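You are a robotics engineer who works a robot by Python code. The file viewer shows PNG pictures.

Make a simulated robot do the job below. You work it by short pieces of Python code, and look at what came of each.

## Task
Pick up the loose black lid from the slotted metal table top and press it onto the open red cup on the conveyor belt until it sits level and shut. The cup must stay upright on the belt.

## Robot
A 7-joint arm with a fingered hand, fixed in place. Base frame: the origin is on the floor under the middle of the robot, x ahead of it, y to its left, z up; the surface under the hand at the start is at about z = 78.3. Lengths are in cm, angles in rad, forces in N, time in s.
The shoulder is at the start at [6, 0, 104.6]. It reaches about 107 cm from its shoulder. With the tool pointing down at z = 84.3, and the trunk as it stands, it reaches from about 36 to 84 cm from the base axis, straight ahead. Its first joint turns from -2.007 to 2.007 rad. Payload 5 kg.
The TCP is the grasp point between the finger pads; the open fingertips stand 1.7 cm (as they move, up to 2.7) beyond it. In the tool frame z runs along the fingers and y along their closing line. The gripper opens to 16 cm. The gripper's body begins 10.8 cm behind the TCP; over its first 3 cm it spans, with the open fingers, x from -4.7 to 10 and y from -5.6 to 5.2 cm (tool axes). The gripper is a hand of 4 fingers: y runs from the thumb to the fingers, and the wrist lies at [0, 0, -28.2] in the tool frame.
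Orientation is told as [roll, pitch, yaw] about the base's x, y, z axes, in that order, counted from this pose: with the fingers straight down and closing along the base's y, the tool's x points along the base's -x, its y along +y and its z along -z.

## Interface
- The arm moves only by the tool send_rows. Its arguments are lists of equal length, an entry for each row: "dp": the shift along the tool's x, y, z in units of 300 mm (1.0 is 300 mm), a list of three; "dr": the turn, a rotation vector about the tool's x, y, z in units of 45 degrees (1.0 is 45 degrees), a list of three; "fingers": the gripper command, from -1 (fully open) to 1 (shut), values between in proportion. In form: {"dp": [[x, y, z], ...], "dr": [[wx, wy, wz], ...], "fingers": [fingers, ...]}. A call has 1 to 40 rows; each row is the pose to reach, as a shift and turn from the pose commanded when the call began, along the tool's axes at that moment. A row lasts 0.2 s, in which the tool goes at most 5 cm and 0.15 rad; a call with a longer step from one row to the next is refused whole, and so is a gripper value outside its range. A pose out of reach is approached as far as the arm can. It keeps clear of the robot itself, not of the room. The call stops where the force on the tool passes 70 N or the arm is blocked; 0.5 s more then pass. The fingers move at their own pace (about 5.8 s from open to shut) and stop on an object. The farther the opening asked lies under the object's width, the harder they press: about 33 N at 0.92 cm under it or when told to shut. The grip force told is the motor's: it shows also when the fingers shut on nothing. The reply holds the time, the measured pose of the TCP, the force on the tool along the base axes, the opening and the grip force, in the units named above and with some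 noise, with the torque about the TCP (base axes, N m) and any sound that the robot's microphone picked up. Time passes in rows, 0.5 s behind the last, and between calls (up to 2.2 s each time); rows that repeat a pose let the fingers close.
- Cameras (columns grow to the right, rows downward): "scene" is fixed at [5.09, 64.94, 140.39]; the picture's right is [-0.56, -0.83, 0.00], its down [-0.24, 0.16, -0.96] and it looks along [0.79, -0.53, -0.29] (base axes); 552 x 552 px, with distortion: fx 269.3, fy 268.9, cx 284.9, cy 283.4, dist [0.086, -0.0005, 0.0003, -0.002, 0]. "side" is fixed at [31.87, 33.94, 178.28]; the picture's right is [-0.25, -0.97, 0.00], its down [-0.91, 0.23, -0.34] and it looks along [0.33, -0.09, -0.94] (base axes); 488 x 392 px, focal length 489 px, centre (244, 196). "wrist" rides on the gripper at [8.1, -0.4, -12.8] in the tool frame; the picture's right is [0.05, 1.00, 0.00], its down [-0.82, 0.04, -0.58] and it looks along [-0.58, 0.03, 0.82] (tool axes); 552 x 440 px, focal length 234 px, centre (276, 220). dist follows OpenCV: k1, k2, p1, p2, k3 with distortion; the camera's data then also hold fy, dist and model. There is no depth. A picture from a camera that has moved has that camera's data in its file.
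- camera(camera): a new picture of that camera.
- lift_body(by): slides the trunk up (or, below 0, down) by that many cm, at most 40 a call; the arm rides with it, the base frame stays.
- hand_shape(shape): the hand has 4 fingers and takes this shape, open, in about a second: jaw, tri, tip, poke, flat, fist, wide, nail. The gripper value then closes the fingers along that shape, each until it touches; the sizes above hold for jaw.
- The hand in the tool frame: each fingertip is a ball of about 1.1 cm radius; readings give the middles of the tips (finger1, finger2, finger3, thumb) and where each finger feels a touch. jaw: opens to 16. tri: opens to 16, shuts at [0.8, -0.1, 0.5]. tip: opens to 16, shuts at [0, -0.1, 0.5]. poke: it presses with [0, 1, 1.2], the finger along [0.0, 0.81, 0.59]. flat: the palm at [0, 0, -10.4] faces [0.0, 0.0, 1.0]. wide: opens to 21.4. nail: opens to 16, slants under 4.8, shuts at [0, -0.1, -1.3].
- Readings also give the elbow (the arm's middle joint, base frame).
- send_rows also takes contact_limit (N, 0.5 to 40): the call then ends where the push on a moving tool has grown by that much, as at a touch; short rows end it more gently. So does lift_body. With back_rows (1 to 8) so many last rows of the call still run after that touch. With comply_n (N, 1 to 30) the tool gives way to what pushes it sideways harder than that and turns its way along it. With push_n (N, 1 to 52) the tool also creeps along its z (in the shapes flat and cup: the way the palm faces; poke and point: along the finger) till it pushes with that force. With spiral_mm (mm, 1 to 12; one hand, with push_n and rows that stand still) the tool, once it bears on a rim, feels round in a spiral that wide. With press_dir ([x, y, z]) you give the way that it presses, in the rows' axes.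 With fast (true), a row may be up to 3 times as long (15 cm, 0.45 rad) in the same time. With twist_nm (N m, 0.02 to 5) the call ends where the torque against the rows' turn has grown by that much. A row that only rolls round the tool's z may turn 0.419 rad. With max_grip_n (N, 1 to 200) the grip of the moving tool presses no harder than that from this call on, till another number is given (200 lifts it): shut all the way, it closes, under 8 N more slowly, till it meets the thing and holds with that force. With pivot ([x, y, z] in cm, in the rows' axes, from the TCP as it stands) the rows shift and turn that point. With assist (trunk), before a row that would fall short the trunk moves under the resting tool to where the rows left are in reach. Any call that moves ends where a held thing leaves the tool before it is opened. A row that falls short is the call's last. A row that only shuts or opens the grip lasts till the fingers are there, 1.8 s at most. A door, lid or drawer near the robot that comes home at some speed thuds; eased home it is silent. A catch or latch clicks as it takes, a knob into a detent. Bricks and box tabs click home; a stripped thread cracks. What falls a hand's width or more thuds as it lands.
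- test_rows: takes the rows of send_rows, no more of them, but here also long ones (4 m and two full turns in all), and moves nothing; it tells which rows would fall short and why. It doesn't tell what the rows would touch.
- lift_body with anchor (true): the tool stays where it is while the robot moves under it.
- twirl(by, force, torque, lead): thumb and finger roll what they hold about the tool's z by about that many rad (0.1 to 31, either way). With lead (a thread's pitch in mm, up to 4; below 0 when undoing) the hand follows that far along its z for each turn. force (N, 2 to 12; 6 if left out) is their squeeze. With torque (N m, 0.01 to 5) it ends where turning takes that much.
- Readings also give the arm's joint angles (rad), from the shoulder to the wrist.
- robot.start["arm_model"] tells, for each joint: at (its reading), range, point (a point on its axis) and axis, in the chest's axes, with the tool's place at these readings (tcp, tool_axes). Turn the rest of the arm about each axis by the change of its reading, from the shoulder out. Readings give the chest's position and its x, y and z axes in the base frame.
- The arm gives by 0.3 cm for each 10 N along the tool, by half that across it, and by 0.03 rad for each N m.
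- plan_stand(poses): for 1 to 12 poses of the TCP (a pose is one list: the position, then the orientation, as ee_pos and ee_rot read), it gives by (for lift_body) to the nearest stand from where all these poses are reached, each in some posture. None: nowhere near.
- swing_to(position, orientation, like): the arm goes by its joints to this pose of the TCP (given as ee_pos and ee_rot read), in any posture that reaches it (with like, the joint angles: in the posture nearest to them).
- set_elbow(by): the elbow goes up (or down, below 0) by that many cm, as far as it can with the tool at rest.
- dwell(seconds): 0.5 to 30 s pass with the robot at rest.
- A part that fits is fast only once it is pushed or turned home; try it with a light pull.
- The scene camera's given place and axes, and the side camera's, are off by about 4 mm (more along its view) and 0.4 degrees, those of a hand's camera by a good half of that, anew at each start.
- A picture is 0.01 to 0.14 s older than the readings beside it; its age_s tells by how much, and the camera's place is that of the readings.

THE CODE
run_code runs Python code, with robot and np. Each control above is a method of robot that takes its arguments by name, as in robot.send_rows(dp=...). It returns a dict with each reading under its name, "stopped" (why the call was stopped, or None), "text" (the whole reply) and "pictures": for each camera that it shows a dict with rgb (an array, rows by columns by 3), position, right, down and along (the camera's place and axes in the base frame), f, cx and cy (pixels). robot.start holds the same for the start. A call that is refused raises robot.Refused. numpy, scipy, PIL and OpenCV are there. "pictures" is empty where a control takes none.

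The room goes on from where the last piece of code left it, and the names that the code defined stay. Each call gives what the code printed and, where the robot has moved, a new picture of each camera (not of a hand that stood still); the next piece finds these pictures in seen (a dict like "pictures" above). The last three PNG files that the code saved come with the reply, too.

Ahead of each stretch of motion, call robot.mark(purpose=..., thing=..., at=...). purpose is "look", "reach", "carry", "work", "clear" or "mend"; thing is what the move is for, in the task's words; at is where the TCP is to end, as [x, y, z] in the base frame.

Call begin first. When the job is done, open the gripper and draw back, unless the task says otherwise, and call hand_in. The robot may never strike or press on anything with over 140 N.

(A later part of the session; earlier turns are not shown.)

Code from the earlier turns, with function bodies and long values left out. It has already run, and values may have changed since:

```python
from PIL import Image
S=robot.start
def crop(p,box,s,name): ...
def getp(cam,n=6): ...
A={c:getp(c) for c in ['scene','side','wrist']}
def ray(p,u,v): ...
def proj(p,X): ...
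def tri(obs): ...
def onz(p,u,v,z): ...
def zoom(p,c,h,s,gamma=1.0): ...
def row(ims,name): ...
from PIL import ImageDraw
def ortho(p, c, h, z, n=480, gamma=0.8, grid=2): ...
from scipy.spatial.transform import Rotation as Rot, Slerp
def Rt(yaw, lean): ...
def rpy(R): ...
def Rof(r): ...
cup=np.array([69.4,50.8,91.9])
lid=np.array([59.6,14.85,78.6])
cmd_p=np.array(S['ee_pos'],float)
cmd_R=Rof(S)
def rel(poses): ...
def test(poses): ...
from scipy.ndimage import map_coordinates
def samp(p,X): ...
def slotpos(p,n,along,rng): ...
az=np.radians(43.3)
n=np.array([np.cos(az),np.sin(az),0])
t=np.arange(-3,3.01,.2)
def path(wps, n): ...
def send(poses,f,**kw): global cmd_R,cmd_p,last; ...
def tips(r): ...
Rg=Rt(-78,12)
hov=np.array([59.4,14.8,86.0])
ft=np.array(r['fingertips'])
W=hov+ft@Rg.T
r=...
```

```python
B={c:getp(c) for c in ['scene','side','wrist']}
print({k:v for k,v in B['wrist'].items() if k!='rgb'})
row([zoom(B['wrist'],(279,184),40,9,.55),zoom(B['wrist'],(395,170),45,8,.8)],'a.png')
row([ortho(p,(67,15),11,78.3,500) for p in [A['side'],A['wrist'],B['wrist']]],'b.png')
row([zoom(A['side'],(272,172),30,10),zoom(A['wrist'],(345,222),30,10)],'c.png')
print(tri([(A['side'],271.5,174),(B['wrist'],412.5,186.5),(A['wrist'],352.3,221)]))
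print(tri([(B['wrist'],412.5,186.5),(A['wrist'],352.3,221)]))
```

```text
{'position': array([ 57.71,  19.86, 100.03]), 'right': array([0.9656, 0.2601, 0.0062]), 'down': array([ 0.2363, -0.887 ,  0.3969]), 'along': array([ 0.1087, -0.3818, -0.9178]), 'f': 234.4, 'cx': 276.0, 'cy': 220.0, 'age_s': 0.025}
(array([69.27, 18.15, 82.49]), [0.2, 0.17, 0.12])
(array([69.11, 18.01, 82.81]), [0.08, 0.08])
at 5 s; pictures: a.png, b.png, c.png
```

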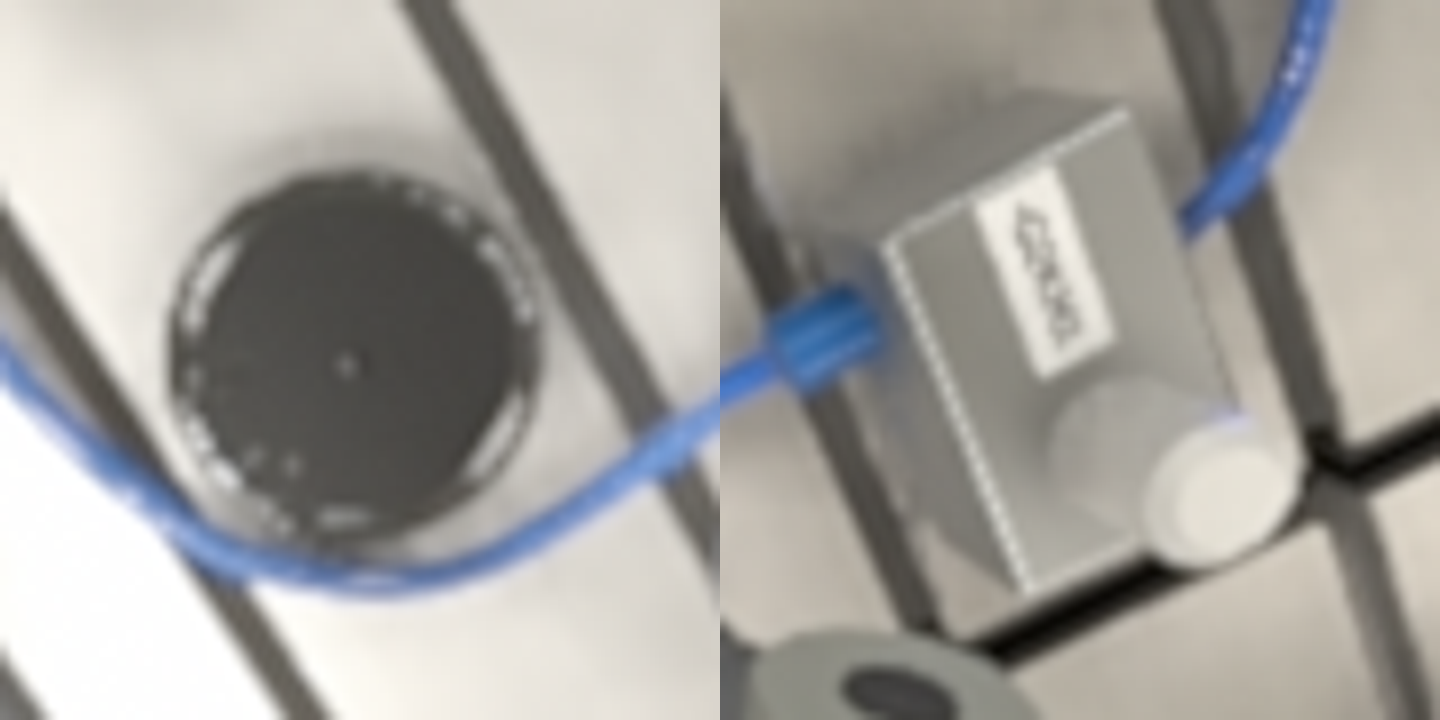

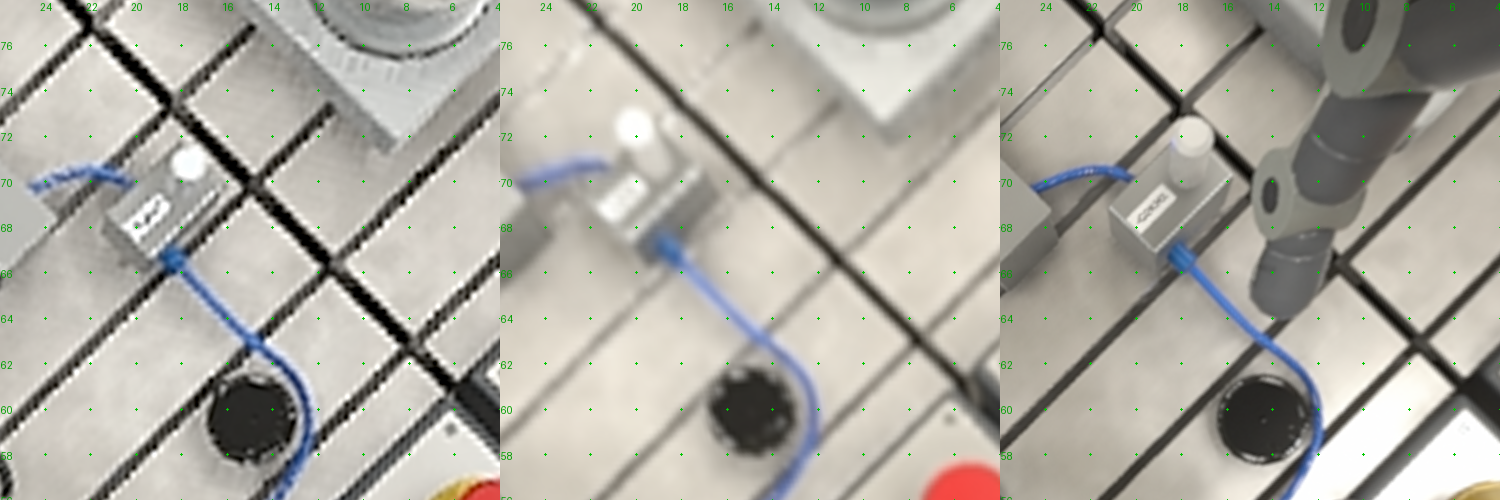

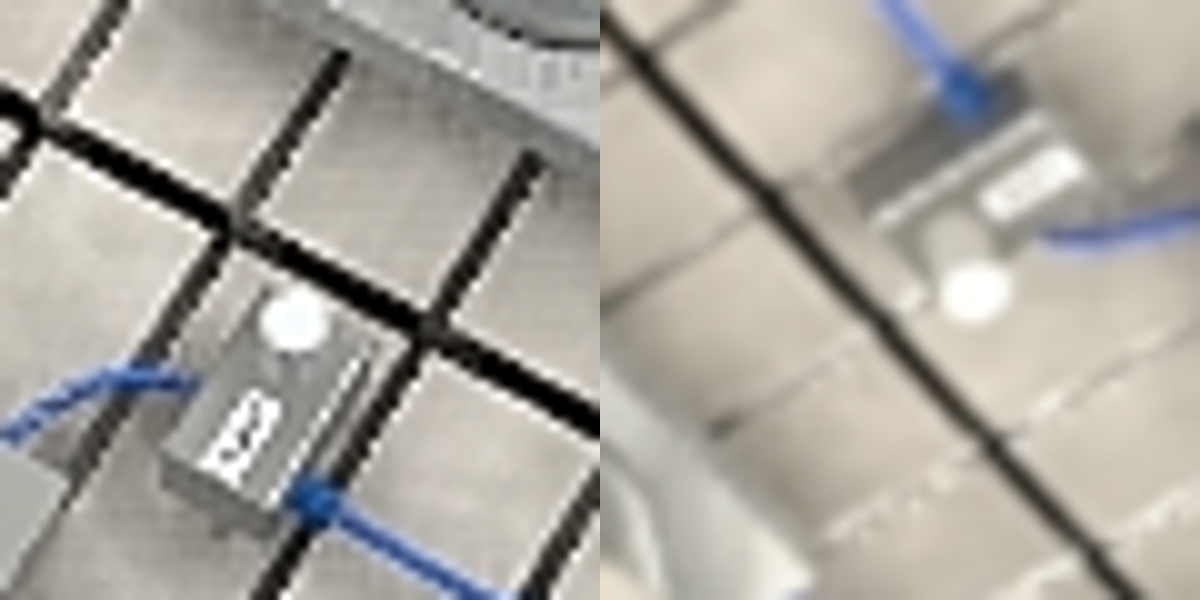

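```python
views={'side':A['side'],'scene':A['scene'],'wA':A['wrist'],'wB':B['wrist']}
feat={
'led':tri([(A['wrist'],385,89),(B['wrist'],106.5,90.5),(A['side'],300.5,290.5)])[0],
'white':tri([(A['wrist'],375,70),(B['wrist'],71,116),(A['side'],316.7,299.7)])[0],
'red':tri([(A['wrist'],404,44.5),(B['wrist'],17,51),(A['side'],305.5,320.5)])[0],
'knob':np.array([69.27,18.15,82.49]),
'x1':np.array([73.2,18.1,78.3]),'x2':np.array([62.8,7.9,78.3]),'x3':np.array([76.6,21.7,78.3]),
'fit':tri([(A['wrist'],351.3,201.3),(B['wrist'],363.5,167),(A['side'],273.3,192)])[0],
}
print(feat)
def sheet(views,feat,name,h=9,s=10):
    o=Image.new('RGB',(len(feat)*2*h*s,len(views)*2*h*s))
    for i,(vn,p) in enumerate(views.items()):
        for j,(fn,X) in enumerate(feat.items()):
            hh=2.0
            im=ortho(p,X[:2],hh,X[2],2*h*s,.8,0); d=ImageDraw.Draw(im); m=h*s
            d.line((m-6,m,m+6,m),fill=(0,255,0));d.line((m,m-6,m,m+6),fill=(0,255,0)); d.text((2,2),vn+' '+fn,fill=(0,120,255))
            o.paste(im,(j*2*h*s,i*2*h*s))
    o.save(name)
sheet(views,feat,'a.png')
```

```text
{'led': array([44.63, 18.64, 79.13]), 'white': array([42.07, 16.07, 79.45]), 'red': array([38.68, 19.5 , 79.47]), 'knob': array([69.27, 18.15, 82.49]), 'x1': array([73.2, 18.1, 78.3]), 'x2': array([62.8,  7.9, 78.3]), 'x3': array([76.6, 21.7, 78.3]), 'fit': array([66.55, 18.27, 78.77])}
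at 5 s; pictures: a.png
```

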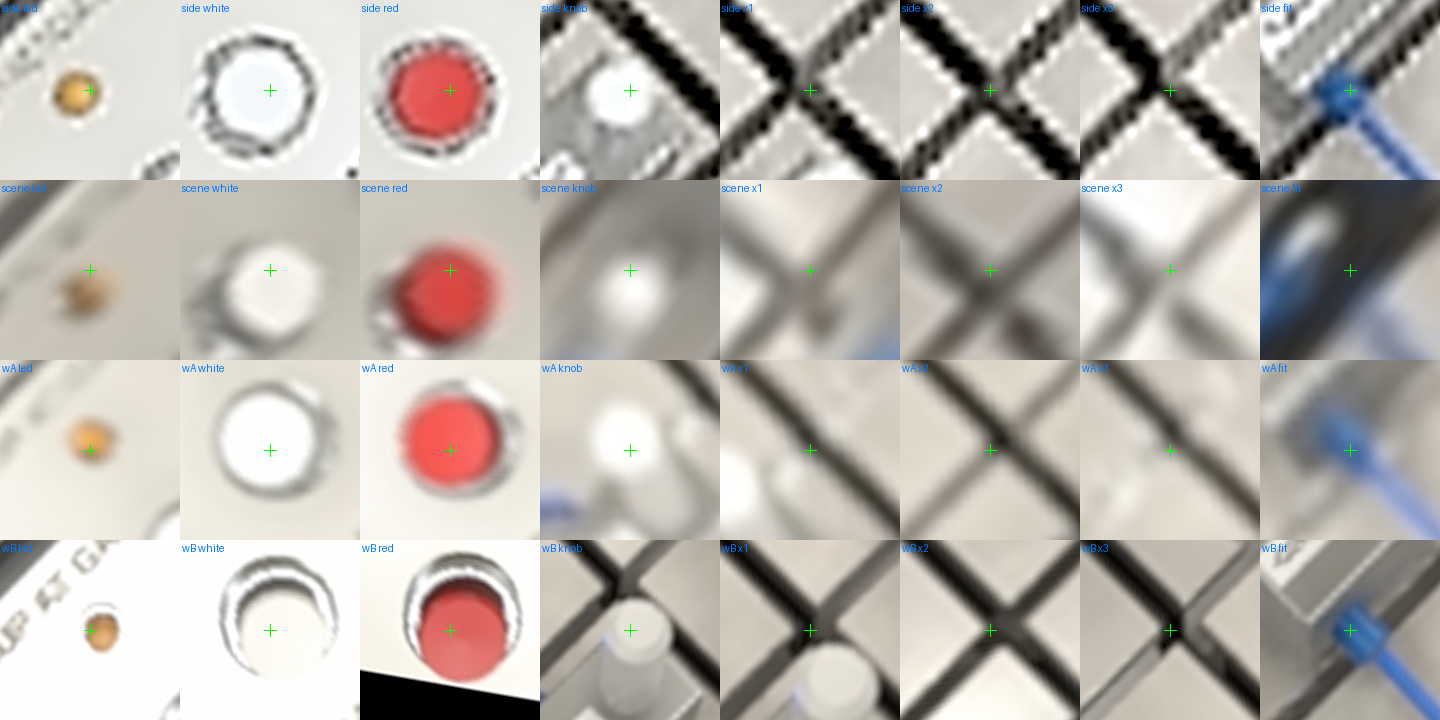

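```python
from scipy.optimize import least_squares
picks={'side':{'led':(77,94),'white':(259,93),'red':(437,96),'knob':(620,95),'x1':(797,88),'x2':(988,96),'x3':(1153,82)},
'scene':{'led':(86,295),'white':(274,288),'red':(450,292),'knob':(633,288),'x2':(987,290),'x3':(1155,288)},
'wA':{'led':(92,441),'white':(267,440),'red':(449,441),'knob':(624,438),'x2':(1001,442)},
'wB':{'led':(102,631),'white':(284,636),'red':(462,640),'knob':(639,630),'x1':(817,628),'x2':(1002,627),'x3':(1181,628)}}
obs=[]
fn=list(feat)
for i,vn in enumerate(views):
    for k,(a,b) in picks[vn].items():
        j=fn.index(k); X=feat[k]+np.array([-(b-i*180-90)/45,-(a-j*180-90)/45,0])
        obs.append((vn,k,*proj(views[vn],X)[0],0.3 if vn!='wB' else .5))
obs+=[('side','cup',88+230/12,174+225/12,.3),('scene','cup',175+(716-480)/12,375+189/12,.3),('wA','cup',512+(1290-960)/12,234+294/12,.5),
('wB','lid',239+348/9,144+364/9,.4),('side','lid',278+244/12,198+238/12,.5),('wA','lid',322+(1208-960)/12,150+250/12,.5),('scene','lid',301+(726-480)/12,381+240/12,.6)]
cam_t={'p':np.array([8.1,-.4,-12.8])}
def adj(p,d):
    q=dict(p); M=np.c_[p['right'],p['down'],p['along']]
    q['position']=p['position']+M@d[:3]
    M2=M@Rot.from_rotvec(d[3:6]).as_matrix()
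    q['right'],q['down'],q['along']=M2.T
    return q
def BA(views,obs,extra=None,planar=('x1','x2','x3')):
    names=sorted({o[1] for o in obs}); wv=[v for v in views if v[0]=='w']
    X0=np.array([tri([(views[o[0]],o[2],o[3]) for o in obs if o[1]==k])[0] for k in names])
    nc=18+6*len(wv)
    def cams(x):
        c={'side':adj(views['side'],x[:6]),'scene':adj(views['scene'],x[6:12])}
        for i,v in enumerate(wv): c[v]=adj(views[v],x[12:18]+x[18+6*i:24+6*i])
        return c
    sig=np.r_[[.3,.3,.5,.005,.005,.005]*2,[.17,.17,.25,.003,.003,.003],[.02,.02,.02,.0007,.0007,.0007]*len(wv)]
    def res(x):
        c=cams(x);X=dict(zip(names,x[nc:].reshape(-1,3)))
        r=[(proj(c[o[0]],X[o[1]])[0]-o[2:4])/o[4] for o in obs]
        r.append(x[:nc]/sig)
        z=np.array([X[k][2] for k in planar]); r.append((z-z.mean())/.03); r.append([(z.mean()-78.25)/.3])
        if extra: r.append(extra(c,X))
        return np.concatenate(r)
    s=least_squares(res,np.r_[np.zeros(nc),X0.ravel()],x_scale='jac')
    sd=np.sqrt(np.diag(np.linalg.inv(s.jac.T@s.jac)))
    print('chi2',2*s.cost,'dof',len(s.fun)-len(s.x)); print(s.x[:18].reshape(3,6).round(4))
    X=dict(zip(names,s.x[nc:].reshape(-1,3)))
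    for k,e in zip(names,sd[nc:].reshape(-1,3)): print(k,X[k].round(2),e.round(2))
    return s.x,cams(s.x),X
xc,C,X=BA(views,obs)
row([ortho(C[v],(59.5,14.8),6,78.5,500,.7,1) for v in ['side','wA','wB']],'a.png')
im=zoom(B['wrist'],(275,215),90,6,.7); d=ImageDraw.Draw(im)
for T in tips(last)[[1,3]]:
    v=T-C['wB']['position'];v/=np.linalg.norm(v);a=np.cross(v,[1,0,0]);a/=np.linalg.norm(a);b=np.cross(v,a)
    th=np.linspace(0,6.28,40)
    for q in (proj(C['wB'],T+1.1*(np.cos(th)[:,None]*a+np.sin(th)[:,None]*b))-[185,125])*6: d.ellipse((q[0]-1,q[1]-1,q[0]+1,q[1]+1),fill=(0,255,0))
im.save('b.png')
```

```text
chi2 18.876756438320275 dof 41
[[ 7.290e-02  1.335e-01  2.476e-01  1.800e-03  2.000e-03 -4.000e-03]
 [-1.158e-01 -1.627e-01  5.713e-01 -0.000e+00 -1.000e-04 -3.000e-04]
 [-6.630e-02 -1.322e-01 -2.115e-01  1.100e-03  1.500e-03  1.500e-03]]
cup [69.11 50.51 92.42] [0.13 0.15 0.2 ]
knob [69.05 18.17 82.85] [0.1  0.08 0.2 ]
led [44.55 18.6  79.28] [0.08 0.09 0.18]
lid [59.35 14.76 79.01] [0.08 0.08 0.23]
red [38.59 19.47 79.79] [0.09 0.09 0.18]
white [42.02 16.04 79.79] [0.08 0.09 0.18]
x1 [73.33 18.13 78.2 ] [0.1  0.08 0.19]
x2 [62.82  7.69 78.2 ] [0.08 0.07 0.18]
x3 [76.81 21.72 78.19] [0.11 0.09 0.19]
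at 5 s; pictures: a.png, b.png
```

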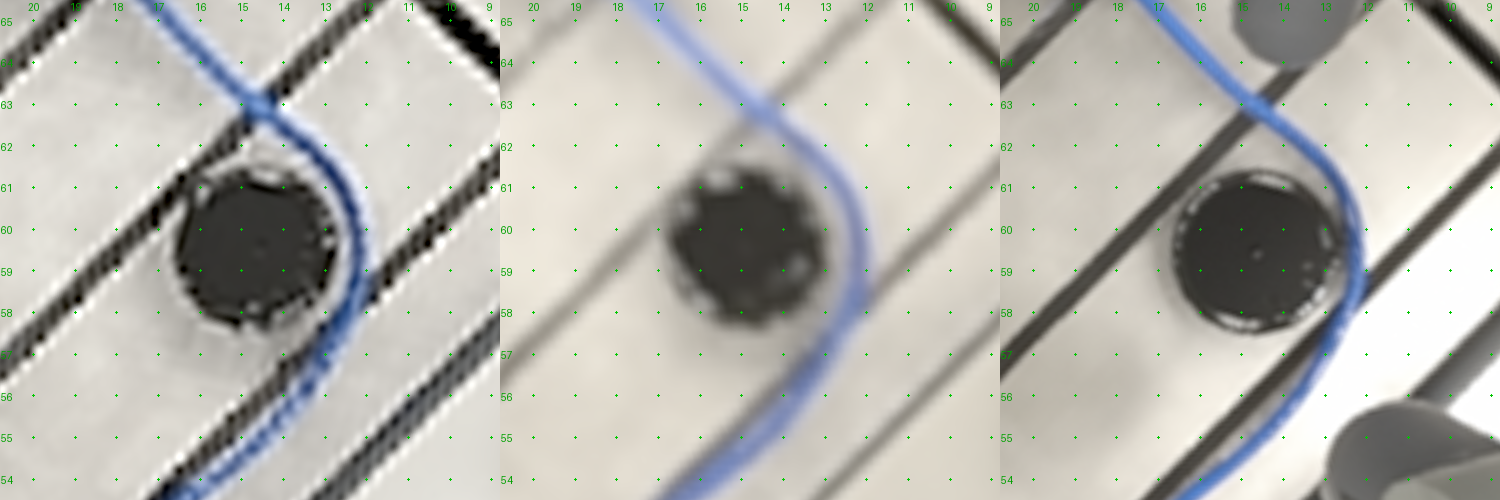

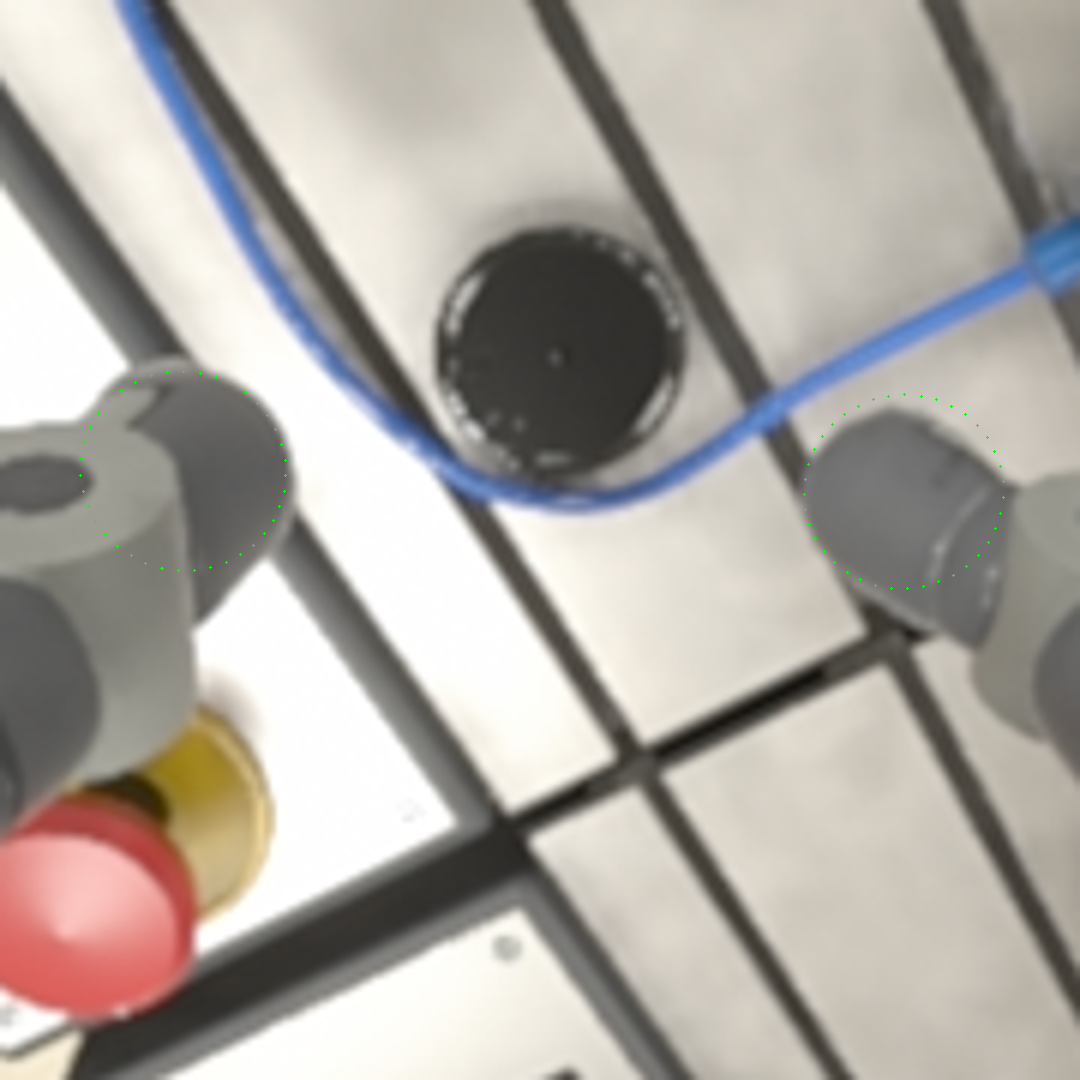

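```python
Rn=Rof(last); pn=np.array(last['ee_pos'])
def ontool(p,u,v,x):
    o,d=ray(p,u,v); o=Rn.T@(o-pn); d=Rn.T@d; return (o+d*(x-o[0])/d[0]).round(2)
for x in (4.2,4.4):
    print(ontool(C['wB'],529,185.5,x),ontool(C['wB'],530,222.5,x))
print('f2',ontool(C['wB'],372.5,212.5,1.3),ontool(C['wB'],421.5,261,1.4),'thumb',ontool(C['wB'],190,206,1.3),ontool(C['wB'],118,246,1.5))
o=[zoom(B['side'],(290,175),45,8),zoom(B['scene'],(315,360),45,8)]
for im,v,c in zip(o,['side','scene'],[(245,130),(270,315)]):
    d=ImageDraw.Draw(im)
    for q in (proj(C[v],tips(last))-c)*8: d.ellipse((q[0]-3,q[1]-3,q[0]+3,q[1]+3),fill=(0,255,0))
row(o,'a.png')
row([ortho(C[v],(73,12),7,78.3,500,.8,1) for v in ['side','wA','scene']],'b.png')
zoom(B['wrist'],(462,240),90,5).save('c.png')
```

```text
[ 4.2  10.65 -3.78] [ 4.2   7.99 -6.71]
[ 4.4  10.09 -4.23] [ 4.4   7.57 -7.01]
f2 [ 1.3   5.22 -1.91] [ 1.4   5.99 -5.78] thumb [ 1.3  -4.94 -2.01] [ 1.5  -6.8  -5.62]
at 5 s; pictures: a.png, b.png, c.png
```

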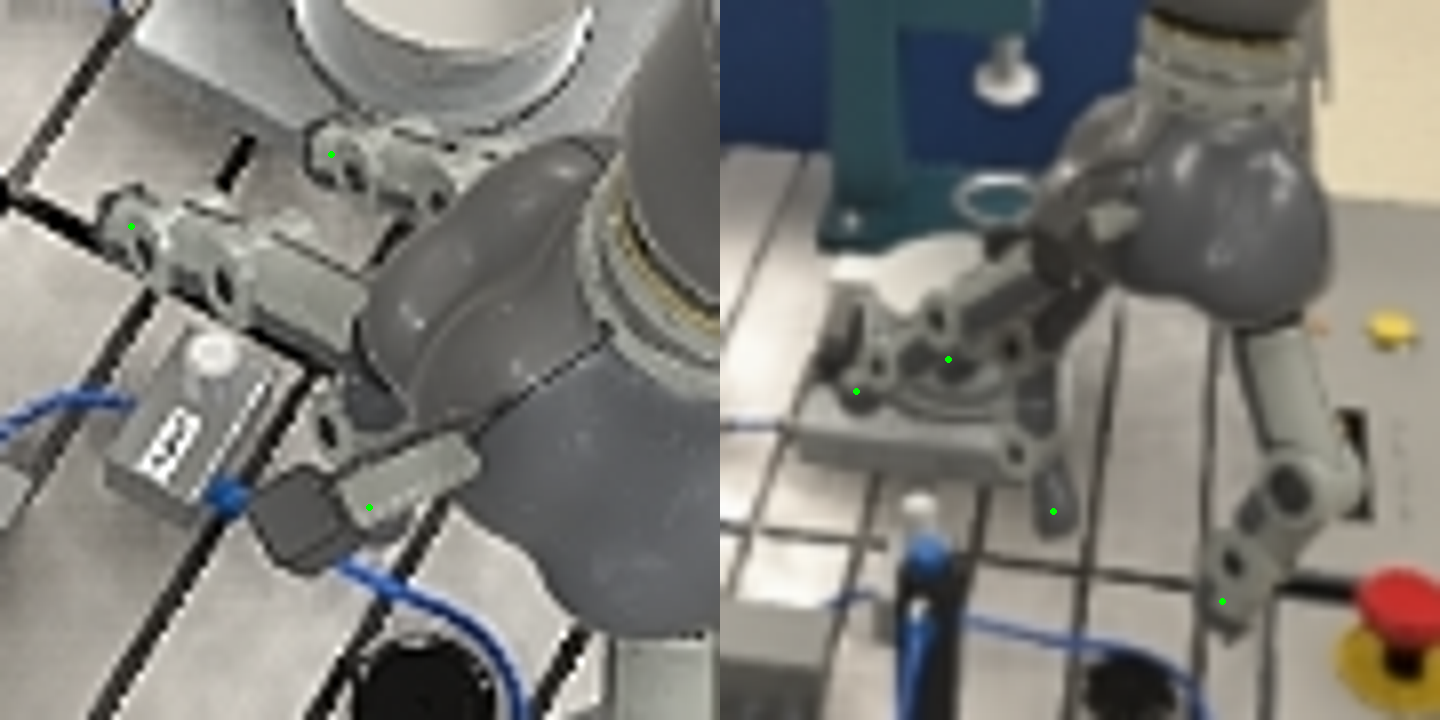

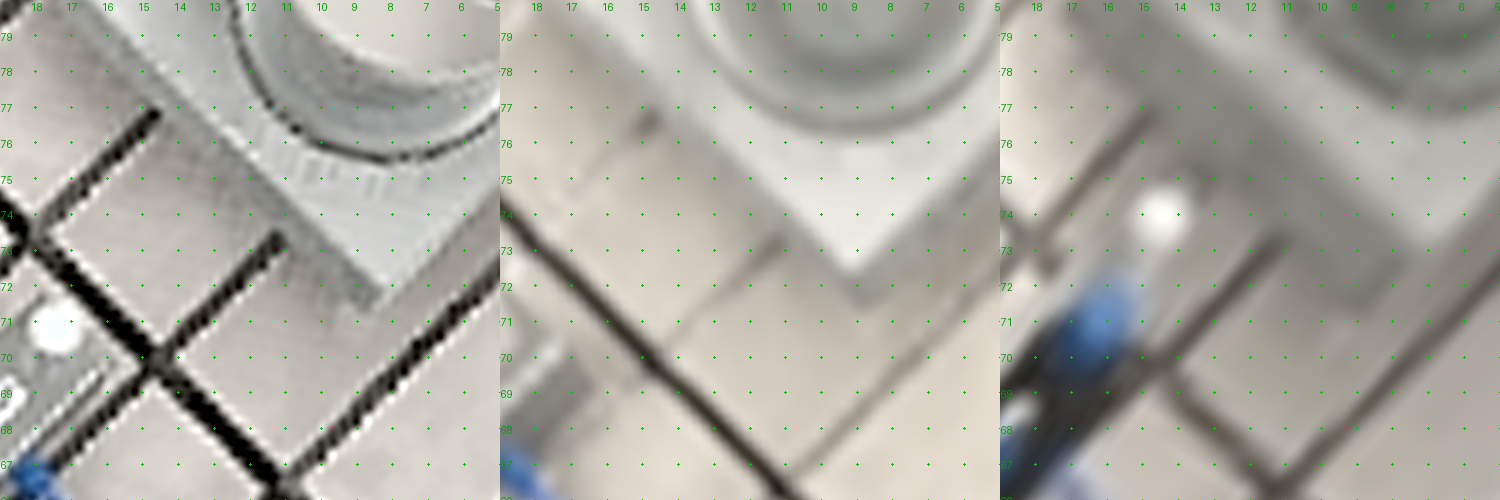

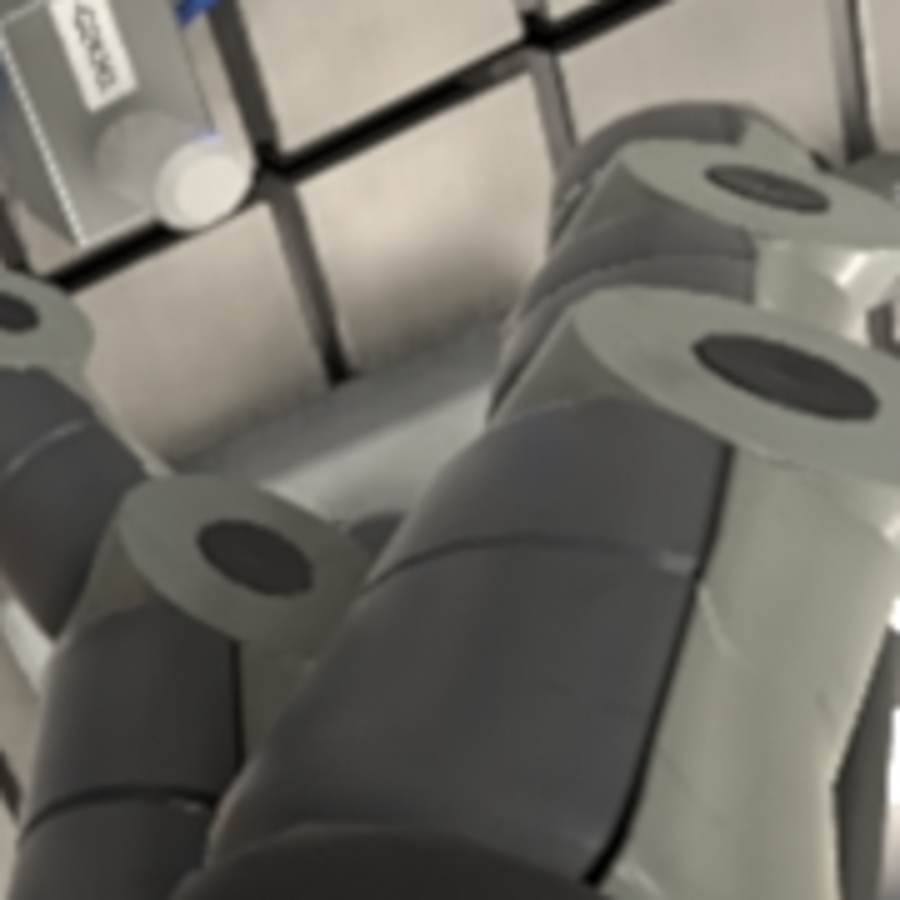

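```python
L=np.array([59.37,14.77]); ZT=78.27
def Rt3(yaw,lean,roll):
    # roll>0 raises the fingers' side (tool +y)
    return Rot.from_euler('z',np.radians(yaw)).as_matrix()@Rot.from_euler('x',np.radians(roll)).as_matrix()@Rt(0,lean)
def seg(a,b,r0,r1,n=12):
    t=np.linspace(0,1,n)[:,None]; return np.c_[np.array(a)*(1-t)+np.array(b)*t, r0*(1-t)+r1*t]
def spare(x): return np.r_[seg([x,12.47,-1.55],[x,10.7,-3.8],1.1,1.25),seg([x,10.7,-3.8],[x,8,-6.7],1.25,1.45)]
SP=np.r_[spare(3),spare(-3)]
def dbox(P,c,az,hx,hy,top):
    a=np.radians(az);d=P[:,:2]-c
    u=np.abs(d@[np.cos(a),np.sin(a)])-hx;v=np.abs(d@[-np.sin(a),np.cos(a)])-hy
    return np.linalg.norm(np.clip(np.c_[u,v,P[:,2]-top],0,None),axis=1)
hose=np.array([(65.4,17.3),(64,15.8),(63,14.65),(62,13.4),(61,12.6),(60,12.3),(59,12.2),(58,12.55),(57,13.1),(56,13.7),(55,14.6),(54,15.9)])
hp=np.concatenate([np.linspace(hose[i],hose[i+1],15) for i in range(len(hose)-1)]); hp=np.c_[hp,np.full(len(hp),ZT+.2)]
mid=np.array([0,-.13,.52])
for lean in (12,15,18,21):
    for az in (-2,0,2,4,6,8):
        R=Rt3(az-90,lean,1.9); p=np.r_[L,ZT+1.15]-R@mid
        P=p+SP[:,:3]@R.T
        dk=(np.linalg.norm(np.clip(np.c_[np.linalg.norm(P[:,:2]-X['knob'][:2],axis=1)-.7,P[:,2]-82.85],0,None),axis=1)-SP[:,3]).min()
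        db=(dbox(P,[68.25,18.9],-44,2.1,1.1,80.7)-SP[:,3]).min()
        a=np.radians(46); c=np.array([71.25,8.8])+5*np.array([np.cos(a),np.sin(a)])+5*np.array([np.sin(a),-np.cos(a)])
        dpl=(dbox(P,c,46,5,5,80.3)-SP[:,3]).min()
        h=[np.linalg.norm(hp-(p+R@np.array(t)),axis=1).min()-1.3 for t in ([0,2.9,.63],[0,-3.15,.42],[0,3.2,.63],[0,-3.45,.42])]
        print(lean,az,'knob %.2f block %.2f plate %.2f table %.2f'%(dk,db,dpl,(P[:,2]-SP[:,3]).min()-ZT),'hose',np.round(h,2))
```

```text
12 -2 knob 0.73 block 1.58 plate 0.36 table 1.87 hose [-0.24  0.15 -0.31 -0.  ]
12 0 knob 0.47 block 1.33 plate 0.53 table 1.87 hose [-0.2   0.09 -0.29 -0.06]
12 2 knob 0.26 block 1.14 plate 0.72 table 1.87 hose [-0.17  0.03 -0.27 -0.11]
12 4 knob 0.08 block 1.02 plate 0.93 table 1.87 hose [-0.13 -0.02 -0.23 -0.16]
12 6 knob -0.03 block 0.98 plate 1.15 table 1.87 hose [-0.08 -0.07 -0.19 -0.2 ]
12 8 knob -0.08 block 1.03 plate 1.40 table 1.87 hose [-0.03 -0.11 -0.15 -0.24]
15 -2 knob 0.91 block 1.73 plate 0.21 table 1.69 hose [-0.23  0.14 -0.31 -0.  ]
15 0 knob 0.63 block 1.48 plate 0.39 table 1.69 hose [-0.2   0.08 -0.29 -0.06]
15 2 knob 0.40 block 1.28 plate 0.58 table 1.69 hose [-0.16  0.03 -0.26 -0.12]
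15 4 knob 0.20 block 1.14 plate 0.80 table 1.69 hose [-0.12 -0.02 -0.23 -0.16]
15 6 knob 0.07 block 1.08 plate 1.03 table 1.69 hose [-0.08 -0.07 -0.19 -0.21]
15 8 knob -0.01 block 1.10 plate 1.28 table 1.69 hose [-0.03 -0.11 -0.14 -0.24]
18 -2 knob 1.08 block 1.89 plate 0.08 table 1.51 hose [-0.23  0.14 -0.31 -0.01]
18 0 knob 0.80 block 1.64 plate 0.26 table 1.51 hose [-0.2   0.08 -0.29 -0.07]
18 2 knob 0.55 block 1.42 plate 0.47 table 1.51 hose [-0.16  0.03 -0.26 -0.12]
18 4 knob 0.33 block 1.27 plate 0.69 table 1.51 hose [-0.12 -0.03 -0.23 -0.17]
18 6 knob 0.16 block 1.18 plate 0.93 table 1.51 hose [-0.08 -0.07 -0.19 -0.21]
18 8 knob 0.06 block 1.18 plate 1.18 table 1.51 hose [-0.02 -0.11 -0.14 -0.25]
21 -2 knob 1.25 block 2.04 plate -0.04 table 1.32 hose [-0.23  0.13 -0.31 -0.01]
21 0 knob 0.96 block 1.79 plate 0.16 table 1.32 hose [-0.2   0.08 -0.28 -0.07]
21 2 knob 0.69 block 1.57 plate 0.37 table 1.32 hose [-0.16  0.02 -0.26 -0.12]
21 4 knob 0.46 block 1.40 plate 0.60 table 1.32 hose [-0.12 -0.03 -0.22 -0.17]
21 6 knob 0.27 block 1.29 plate 0.84 table 1.32 hose [-0.07 -0.08 -0.18 -0.21]
21 8 knob 0.14 block 1.26 plate 1.10 table 1.32 hose [-0.02 -0.12 -0.14 -0.25]
at 5 s; pictures: none, as the robot has not moved
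```

```python
Rg=Rt3(-88.5,15,1.0); Rc=Rt3(-141.3,15,1.0)
mid=np.array([0,-.03,.52])
pg=np.r_[L,ZT+1.2+.07]-Rg@mid
off=cmd_p-np.array(last['ee_pos'])
print(pg,off)
robot.mark(purpose='reach',thing='loose black lid',at=pg.tolist())
r=send(path([(pg+[0,0,3.6]+off*.5,Rt3(-86.5,14.5,1)),(pg+[0,0,1.1]+off*.5,Rg)],12),0.42,contact_limit=5)
print(tips(r).round(2))
```

```text
[59.39474518 14.63601594 80.0427285 ] [ 0.12 -0.03  0.21]
t: 8.5
ee_pos: [59.22, 14.58, 81.17]
ee_rot: [0.013, 0.266, -1.538]
wrist_force: [0.6, 0.4, 0.3]
torque: [0.0, 0.03, 0.04]
grip_width: 4.68
grip_force: 0.0
shape: tip
fingertips: [[3.0, 12.47, -1.51], [0.04, 3.35, 0.61], [-2.95, 12.45, -1.58], [0.02, -3.48, 0.34]]
joint angles: [-0.031, 0.581, 0.129, 1.833, 0.079, 0.829, -0.332]
elbow: [30.53, 1.46, 134.84]
joints allow a turn about the tool's z of: [4.887, -3.491]
trunk travel left (down, up): [-65.5, 33.5]
chest position: [-0.02, 0.08, 104.66]
chest axes: [[1.0, 0.0, -0.0002], [0.0, 1.0, -0.0002], [0.0002, 0.0002, 1.0]]
[[71.58 17.44 83.57]
 [62.57 14.88 80.63]
 [71.75 11.69 82.07]
 [55.74 14.59 80.8 ]]
at 8 s; pictures: scene, wrist, side
```

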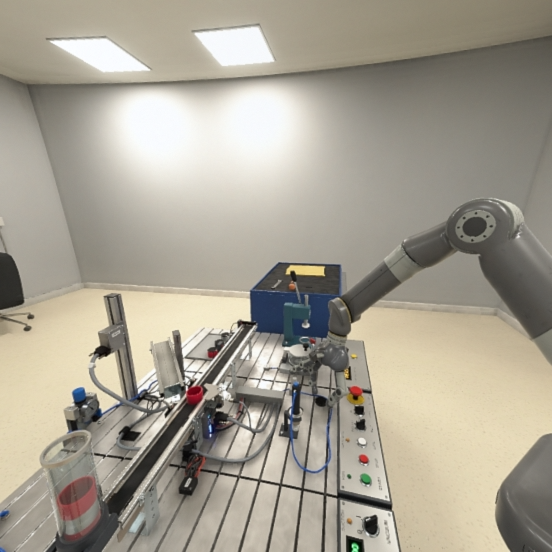

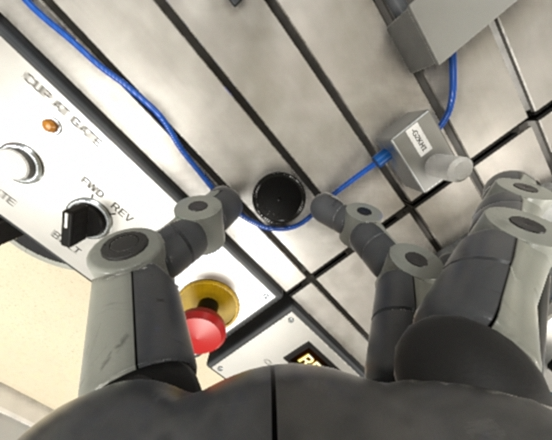

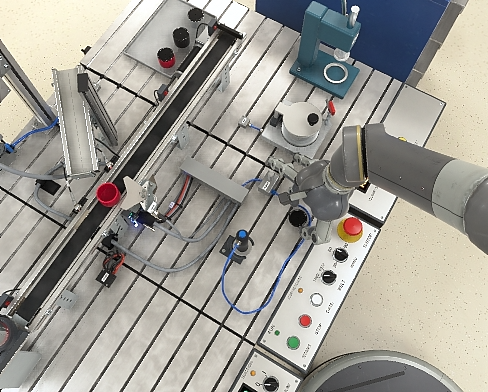

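```python
wC=getp('wrist'); wCc=adj(wC,xc[12:18])
def circ(c,r,n=48,R=np.eye(3)):
    th=np.linspace(0,2*np.pi,n,endpoint=False); return np.array(c)+np.c_[r*np.cos(th),r*np.sin(th),0*th]@R.T
def over(p,c,h,s,sets,g=.6):
    im=zoom(p,c,h,s,g); d=ImageDraw.Draw(im)
    for Pn,col in sets:
        for q in (proj(p,Pn)-[c[0]-h,c[1]-h])*s: d.ellipse((q[0]-1.5,q[1]-1.5,q[0]+1.5,q[1]+1.5),fill=col)
    return im
over(wCc,(278,200),60,9,[(circ([*L,79.05],1.93),'lime'),(np.array([[*L,79.05]]),'red')],.5).save('a.png')
print(tri([(wCc,459.5,168.5),(C['wB'],412.8,186.8)]))
```

```text
(array([69.28, 18.22, 82.44]), [0.06, 0.06])
at 8 s; pictures: a.png
```

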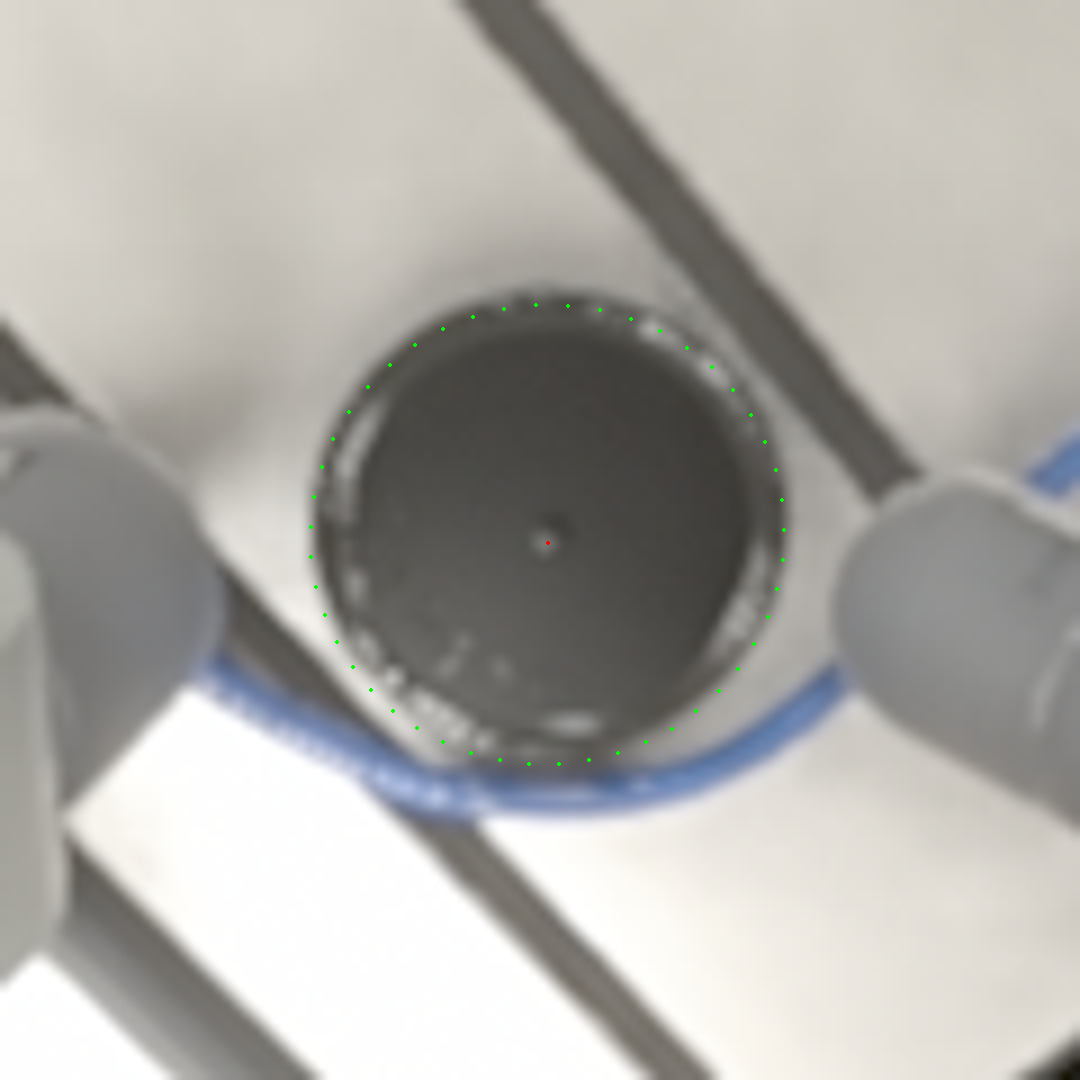

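```python
Rg=Rt3(-88.5,15,2.0)
p1=cmd_p+[.18,.06,-.6]; p2=cmd_p+[.18,.06,-1.45]
r=send([(cmd_p+[.12,.04,-.3],Rg),(p1,Rg)]+[(p1+(p2-p1)*k/7,Rg) for k in range(1,8)],0.47,contact_limit=2.5)
print(tips(r).round(2))
```

```text
t: 10.1
ee_pos: [59.62, 14.65, 80.43]
ee_rot: [0.035, 0.262, -1.532]
wrist_force: [0.1, 0.5, 1.3]
torque: [-0.01, 0.0, 0.01]
grip_width: 4.24
grip_force: 0.0
shape: tip
fingertips: [[2.98, 12.34, -1.44], [-0.02, 3.14, 0.53], [-2.97, 12.41, -1.41], [0.03, -3.34, 0.31]]
touch: [-, -, -, [-0.84, -3.78, 1.72]]
joint angles: [-0.031, 0.588, 0.133, 1.843, 0.093, 0.785, -0.328]
elbow: [30.78, 1.58, 134.49]
joints allow a turn about the tool's z of: [4.887, -3.491]
trunk travel left (down, up): [-65.5, 33.5]
chest position: [-0.02, 0.08, 104.66]
chest axes: [[1.0, 0.0, -0.0001], [0.0, 1.0, -0.0001], [0.0001, 0.0001, 1.0]]
stopped in row 5: the force on the tool changed by as much as was asked; the commanded pose now lies on the row's line, as far along as the tool got
[[71.8  17.52 83.01]
 [62.77 14.86 80.02]
 [72.09 11.79 81.44]
 [56.29 14.66 80.03]]
at 10 s; pictures: scene, wrist, side
```

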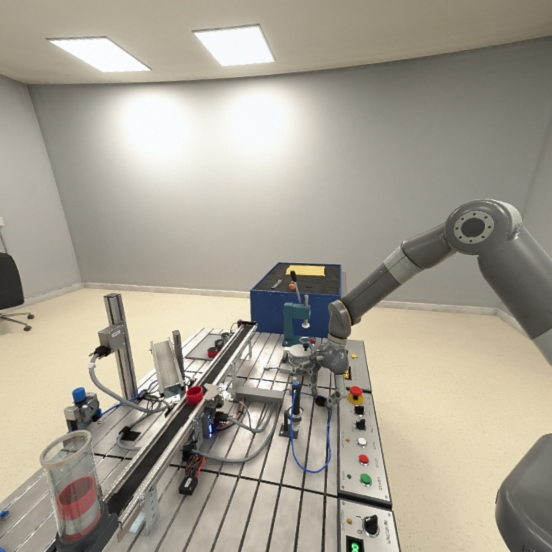

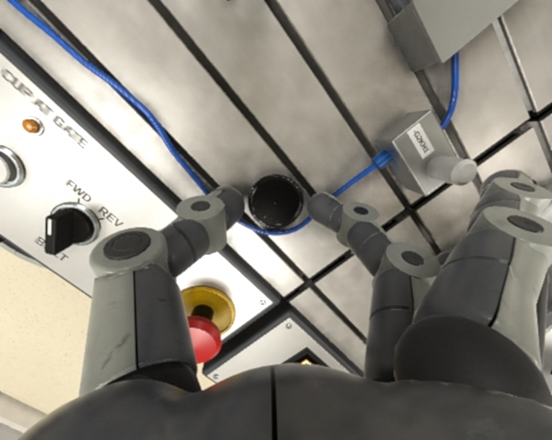

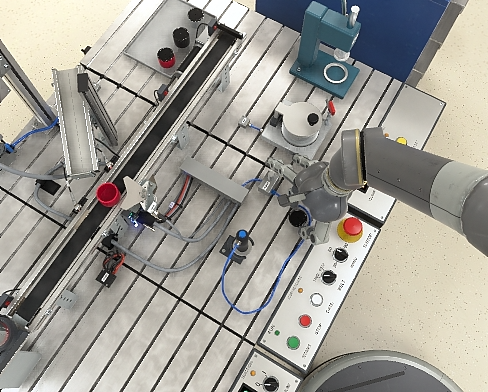

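```python
rr=[robot.camera(camera='wrist') for i in range(8)]
print(rr[0].keys()); print(rr[0]['text'])
for q in rr: print(q.get('touch'),q.get('wrist_force'),q.get('ee_pos'))
print(np.array(last['ee_pos'])+Rof(last)@[-0.84,-3.78,1.72])
D={c:getp(c) for c in ['scene','side','wrist']}
def cal(D): return {'wrist':adj(D['wrist'],xc[12:18]),'side':adj(D['side'],xc[:6]),'scene':adj(D['scene'],xc[6:12])}
Dc=cal(D)
def ball(p,T,r):
    v=T-p['position'];v/=np.linalg.norm(v);a=np.cross(v,[1,0,0]);a/=np.linalg.norm(a);b=np.cross(v,a)
    return circ(T,r,30,np.c_[a,b,v])
T=tips(last)
over(Dc['wrist'],(276,200),75,8,[(circ([*L,79.05],1.93),'lime'),(ball(Dc['wrist'],T[1],1.1),'red'),(ball(Dc['wrist'],T[3],1.1),'red')],.6).save('a.png')
row([over(Dc[v],c,22,16,[(ball(Dc[v],T[1],1.1),'red'),(ball(Dc[v],T[3],1.1),'red')],.7) for v,c in (('scene',(322,395)),('side',(299,218)))],'b.png')
```

```text
dict_keys(['stopped', 'text', 'taken', 'pictures'])
taken
None None None
None None None
None None None
None None None
None None None
None None None
None None None
None None None
[55.91817119 14.17421618 78.42438457]
at 10 s; pictures: a.png, b.png
```

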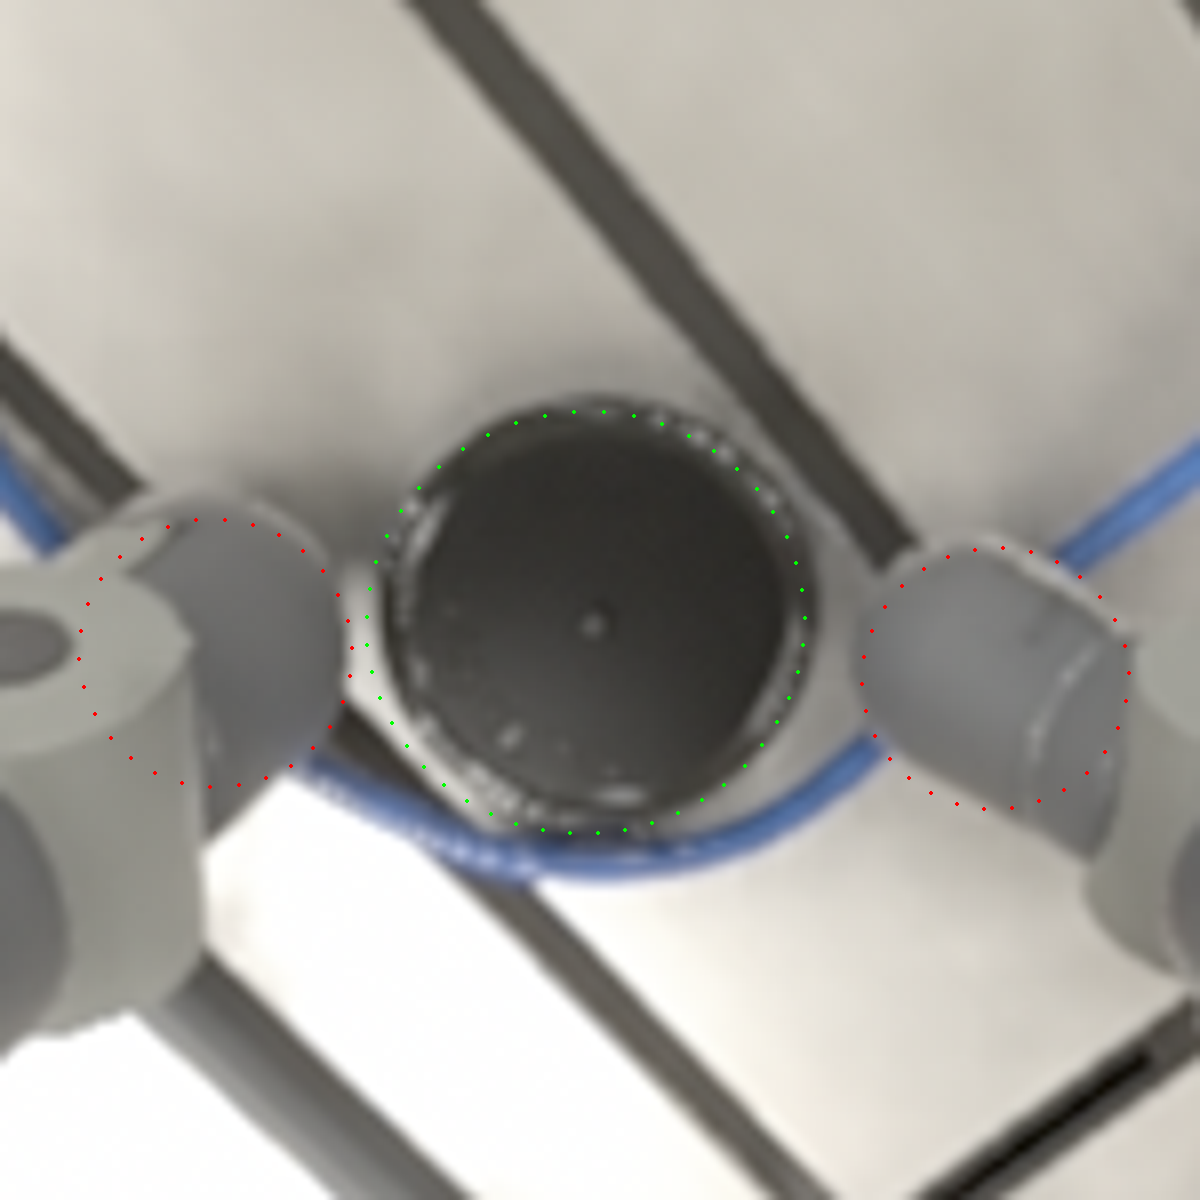

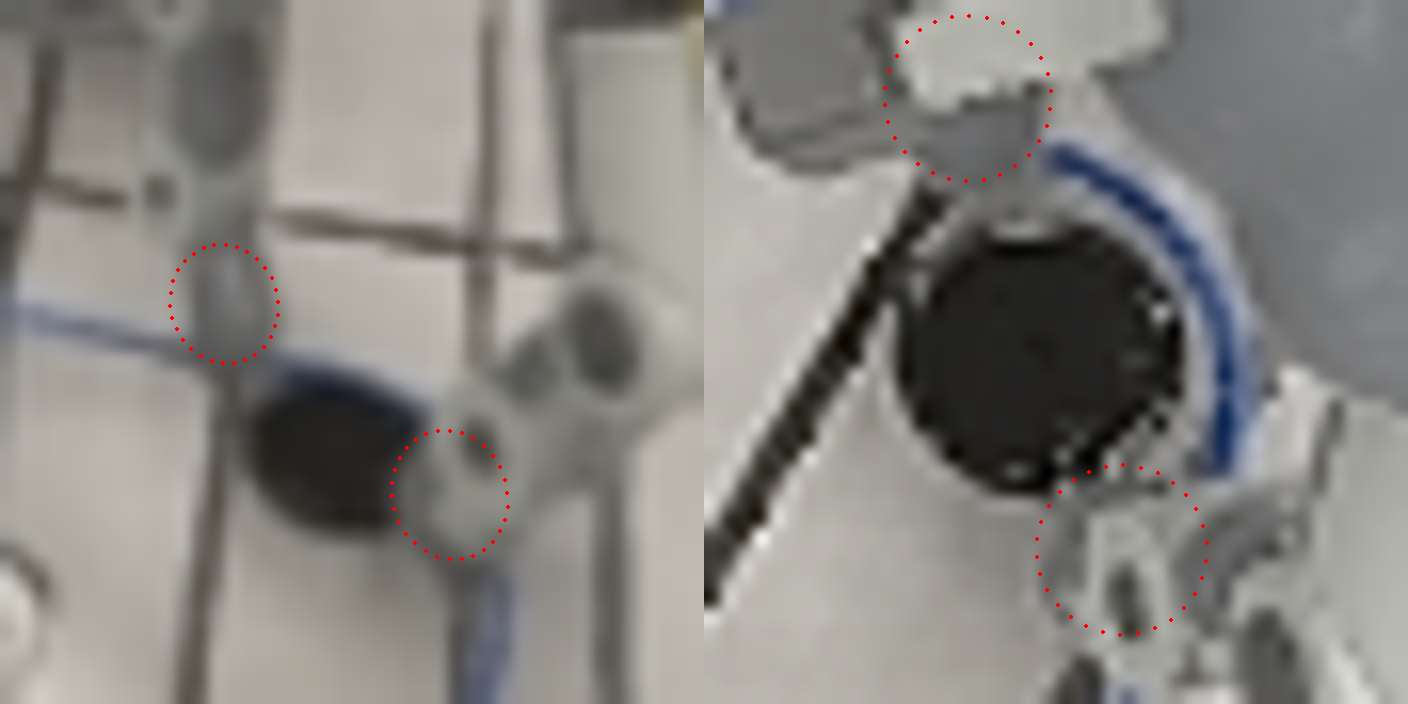

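```python
def dn(): return (cmd_R.T@[0,0,-1]).tolist()
ax=np.array([np.cos(np.radians(-88.5)),np.sin(np.radians(-88.5)),0])
R1=Rot.from_rotvec(ax*np.radians(-1.2)).as_matrix()@cmd_R
r=send([(cmd_p,R1)]*5,0.54,push_n=3,press_dir=dn(),max_grip_n=8)
def touches(r):
    out=[]
    for t,f in zip(r.get('touch') or [],r['fingertips']):
        if t is None or isinstance(t,str): out.append(None); continue
        w=np.array(r['ee_pos'])+Rof(r)@np.array(t); o=Rof(r)@(np.array(t)-f)
        out.append((w.round(2).tolist(),o.round(2).tolist(),round(float(np.linalg.norm(o)),2)))
    return out
print(tips(r).round(2)); print(r.get('touch')); print(touches(r))
```

```text
t: 11.6
ee_pos: [59.55, 14.73, 80.29]
ee_rot: [0.013, 0.266, -1.536]
wrist_force: [0.5, -0.7, 1.3]
mean force: [0.38, -0.1, 1.54]
torque: [0.0, -0.05, 0.01]
grip_width: 3.76
grip_force: 0.0
shape: tip
fingertips: [[2.97, 12.47, -1.5], [0.07, 3.1, 0.73], [-2.97, 12.41, -1.41], [-0.02, -3.13, 0.37]]
touch: [-, [-0.55, 3.05, 1.89], -, -]
joint angles: [-0.031, 0.6, 0.131, 1.824, 0.082, 0.815, -0.332]
elbow: [31.22, 1.5, 134.4]
joints allow a turn about the tool's z of: [4.887, -3.491]
trunk travel left (down, up): [-65.5, 33.5]
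chest position: [-0.02, 0.08, 104.66]
chest axes: [[1.0, 0.0, 0.0], [0.0, 1.0, -0.0001], [0.0, 0.0001, 1.0]]
[[71.91 17.59 82.67]
 [62.65 15.09 79.64]
 [72.05 11.88 81.03]
 [56.42 14.71 79.89]]
[None, [-0.55, 3.05, 1.89], None, None]
[None, ([62.62, 14.79, 78.36], [-0.02, -0.29, -1.28], 1.32), None, None]
at 12 s; pictures: scene, wrist, side
```

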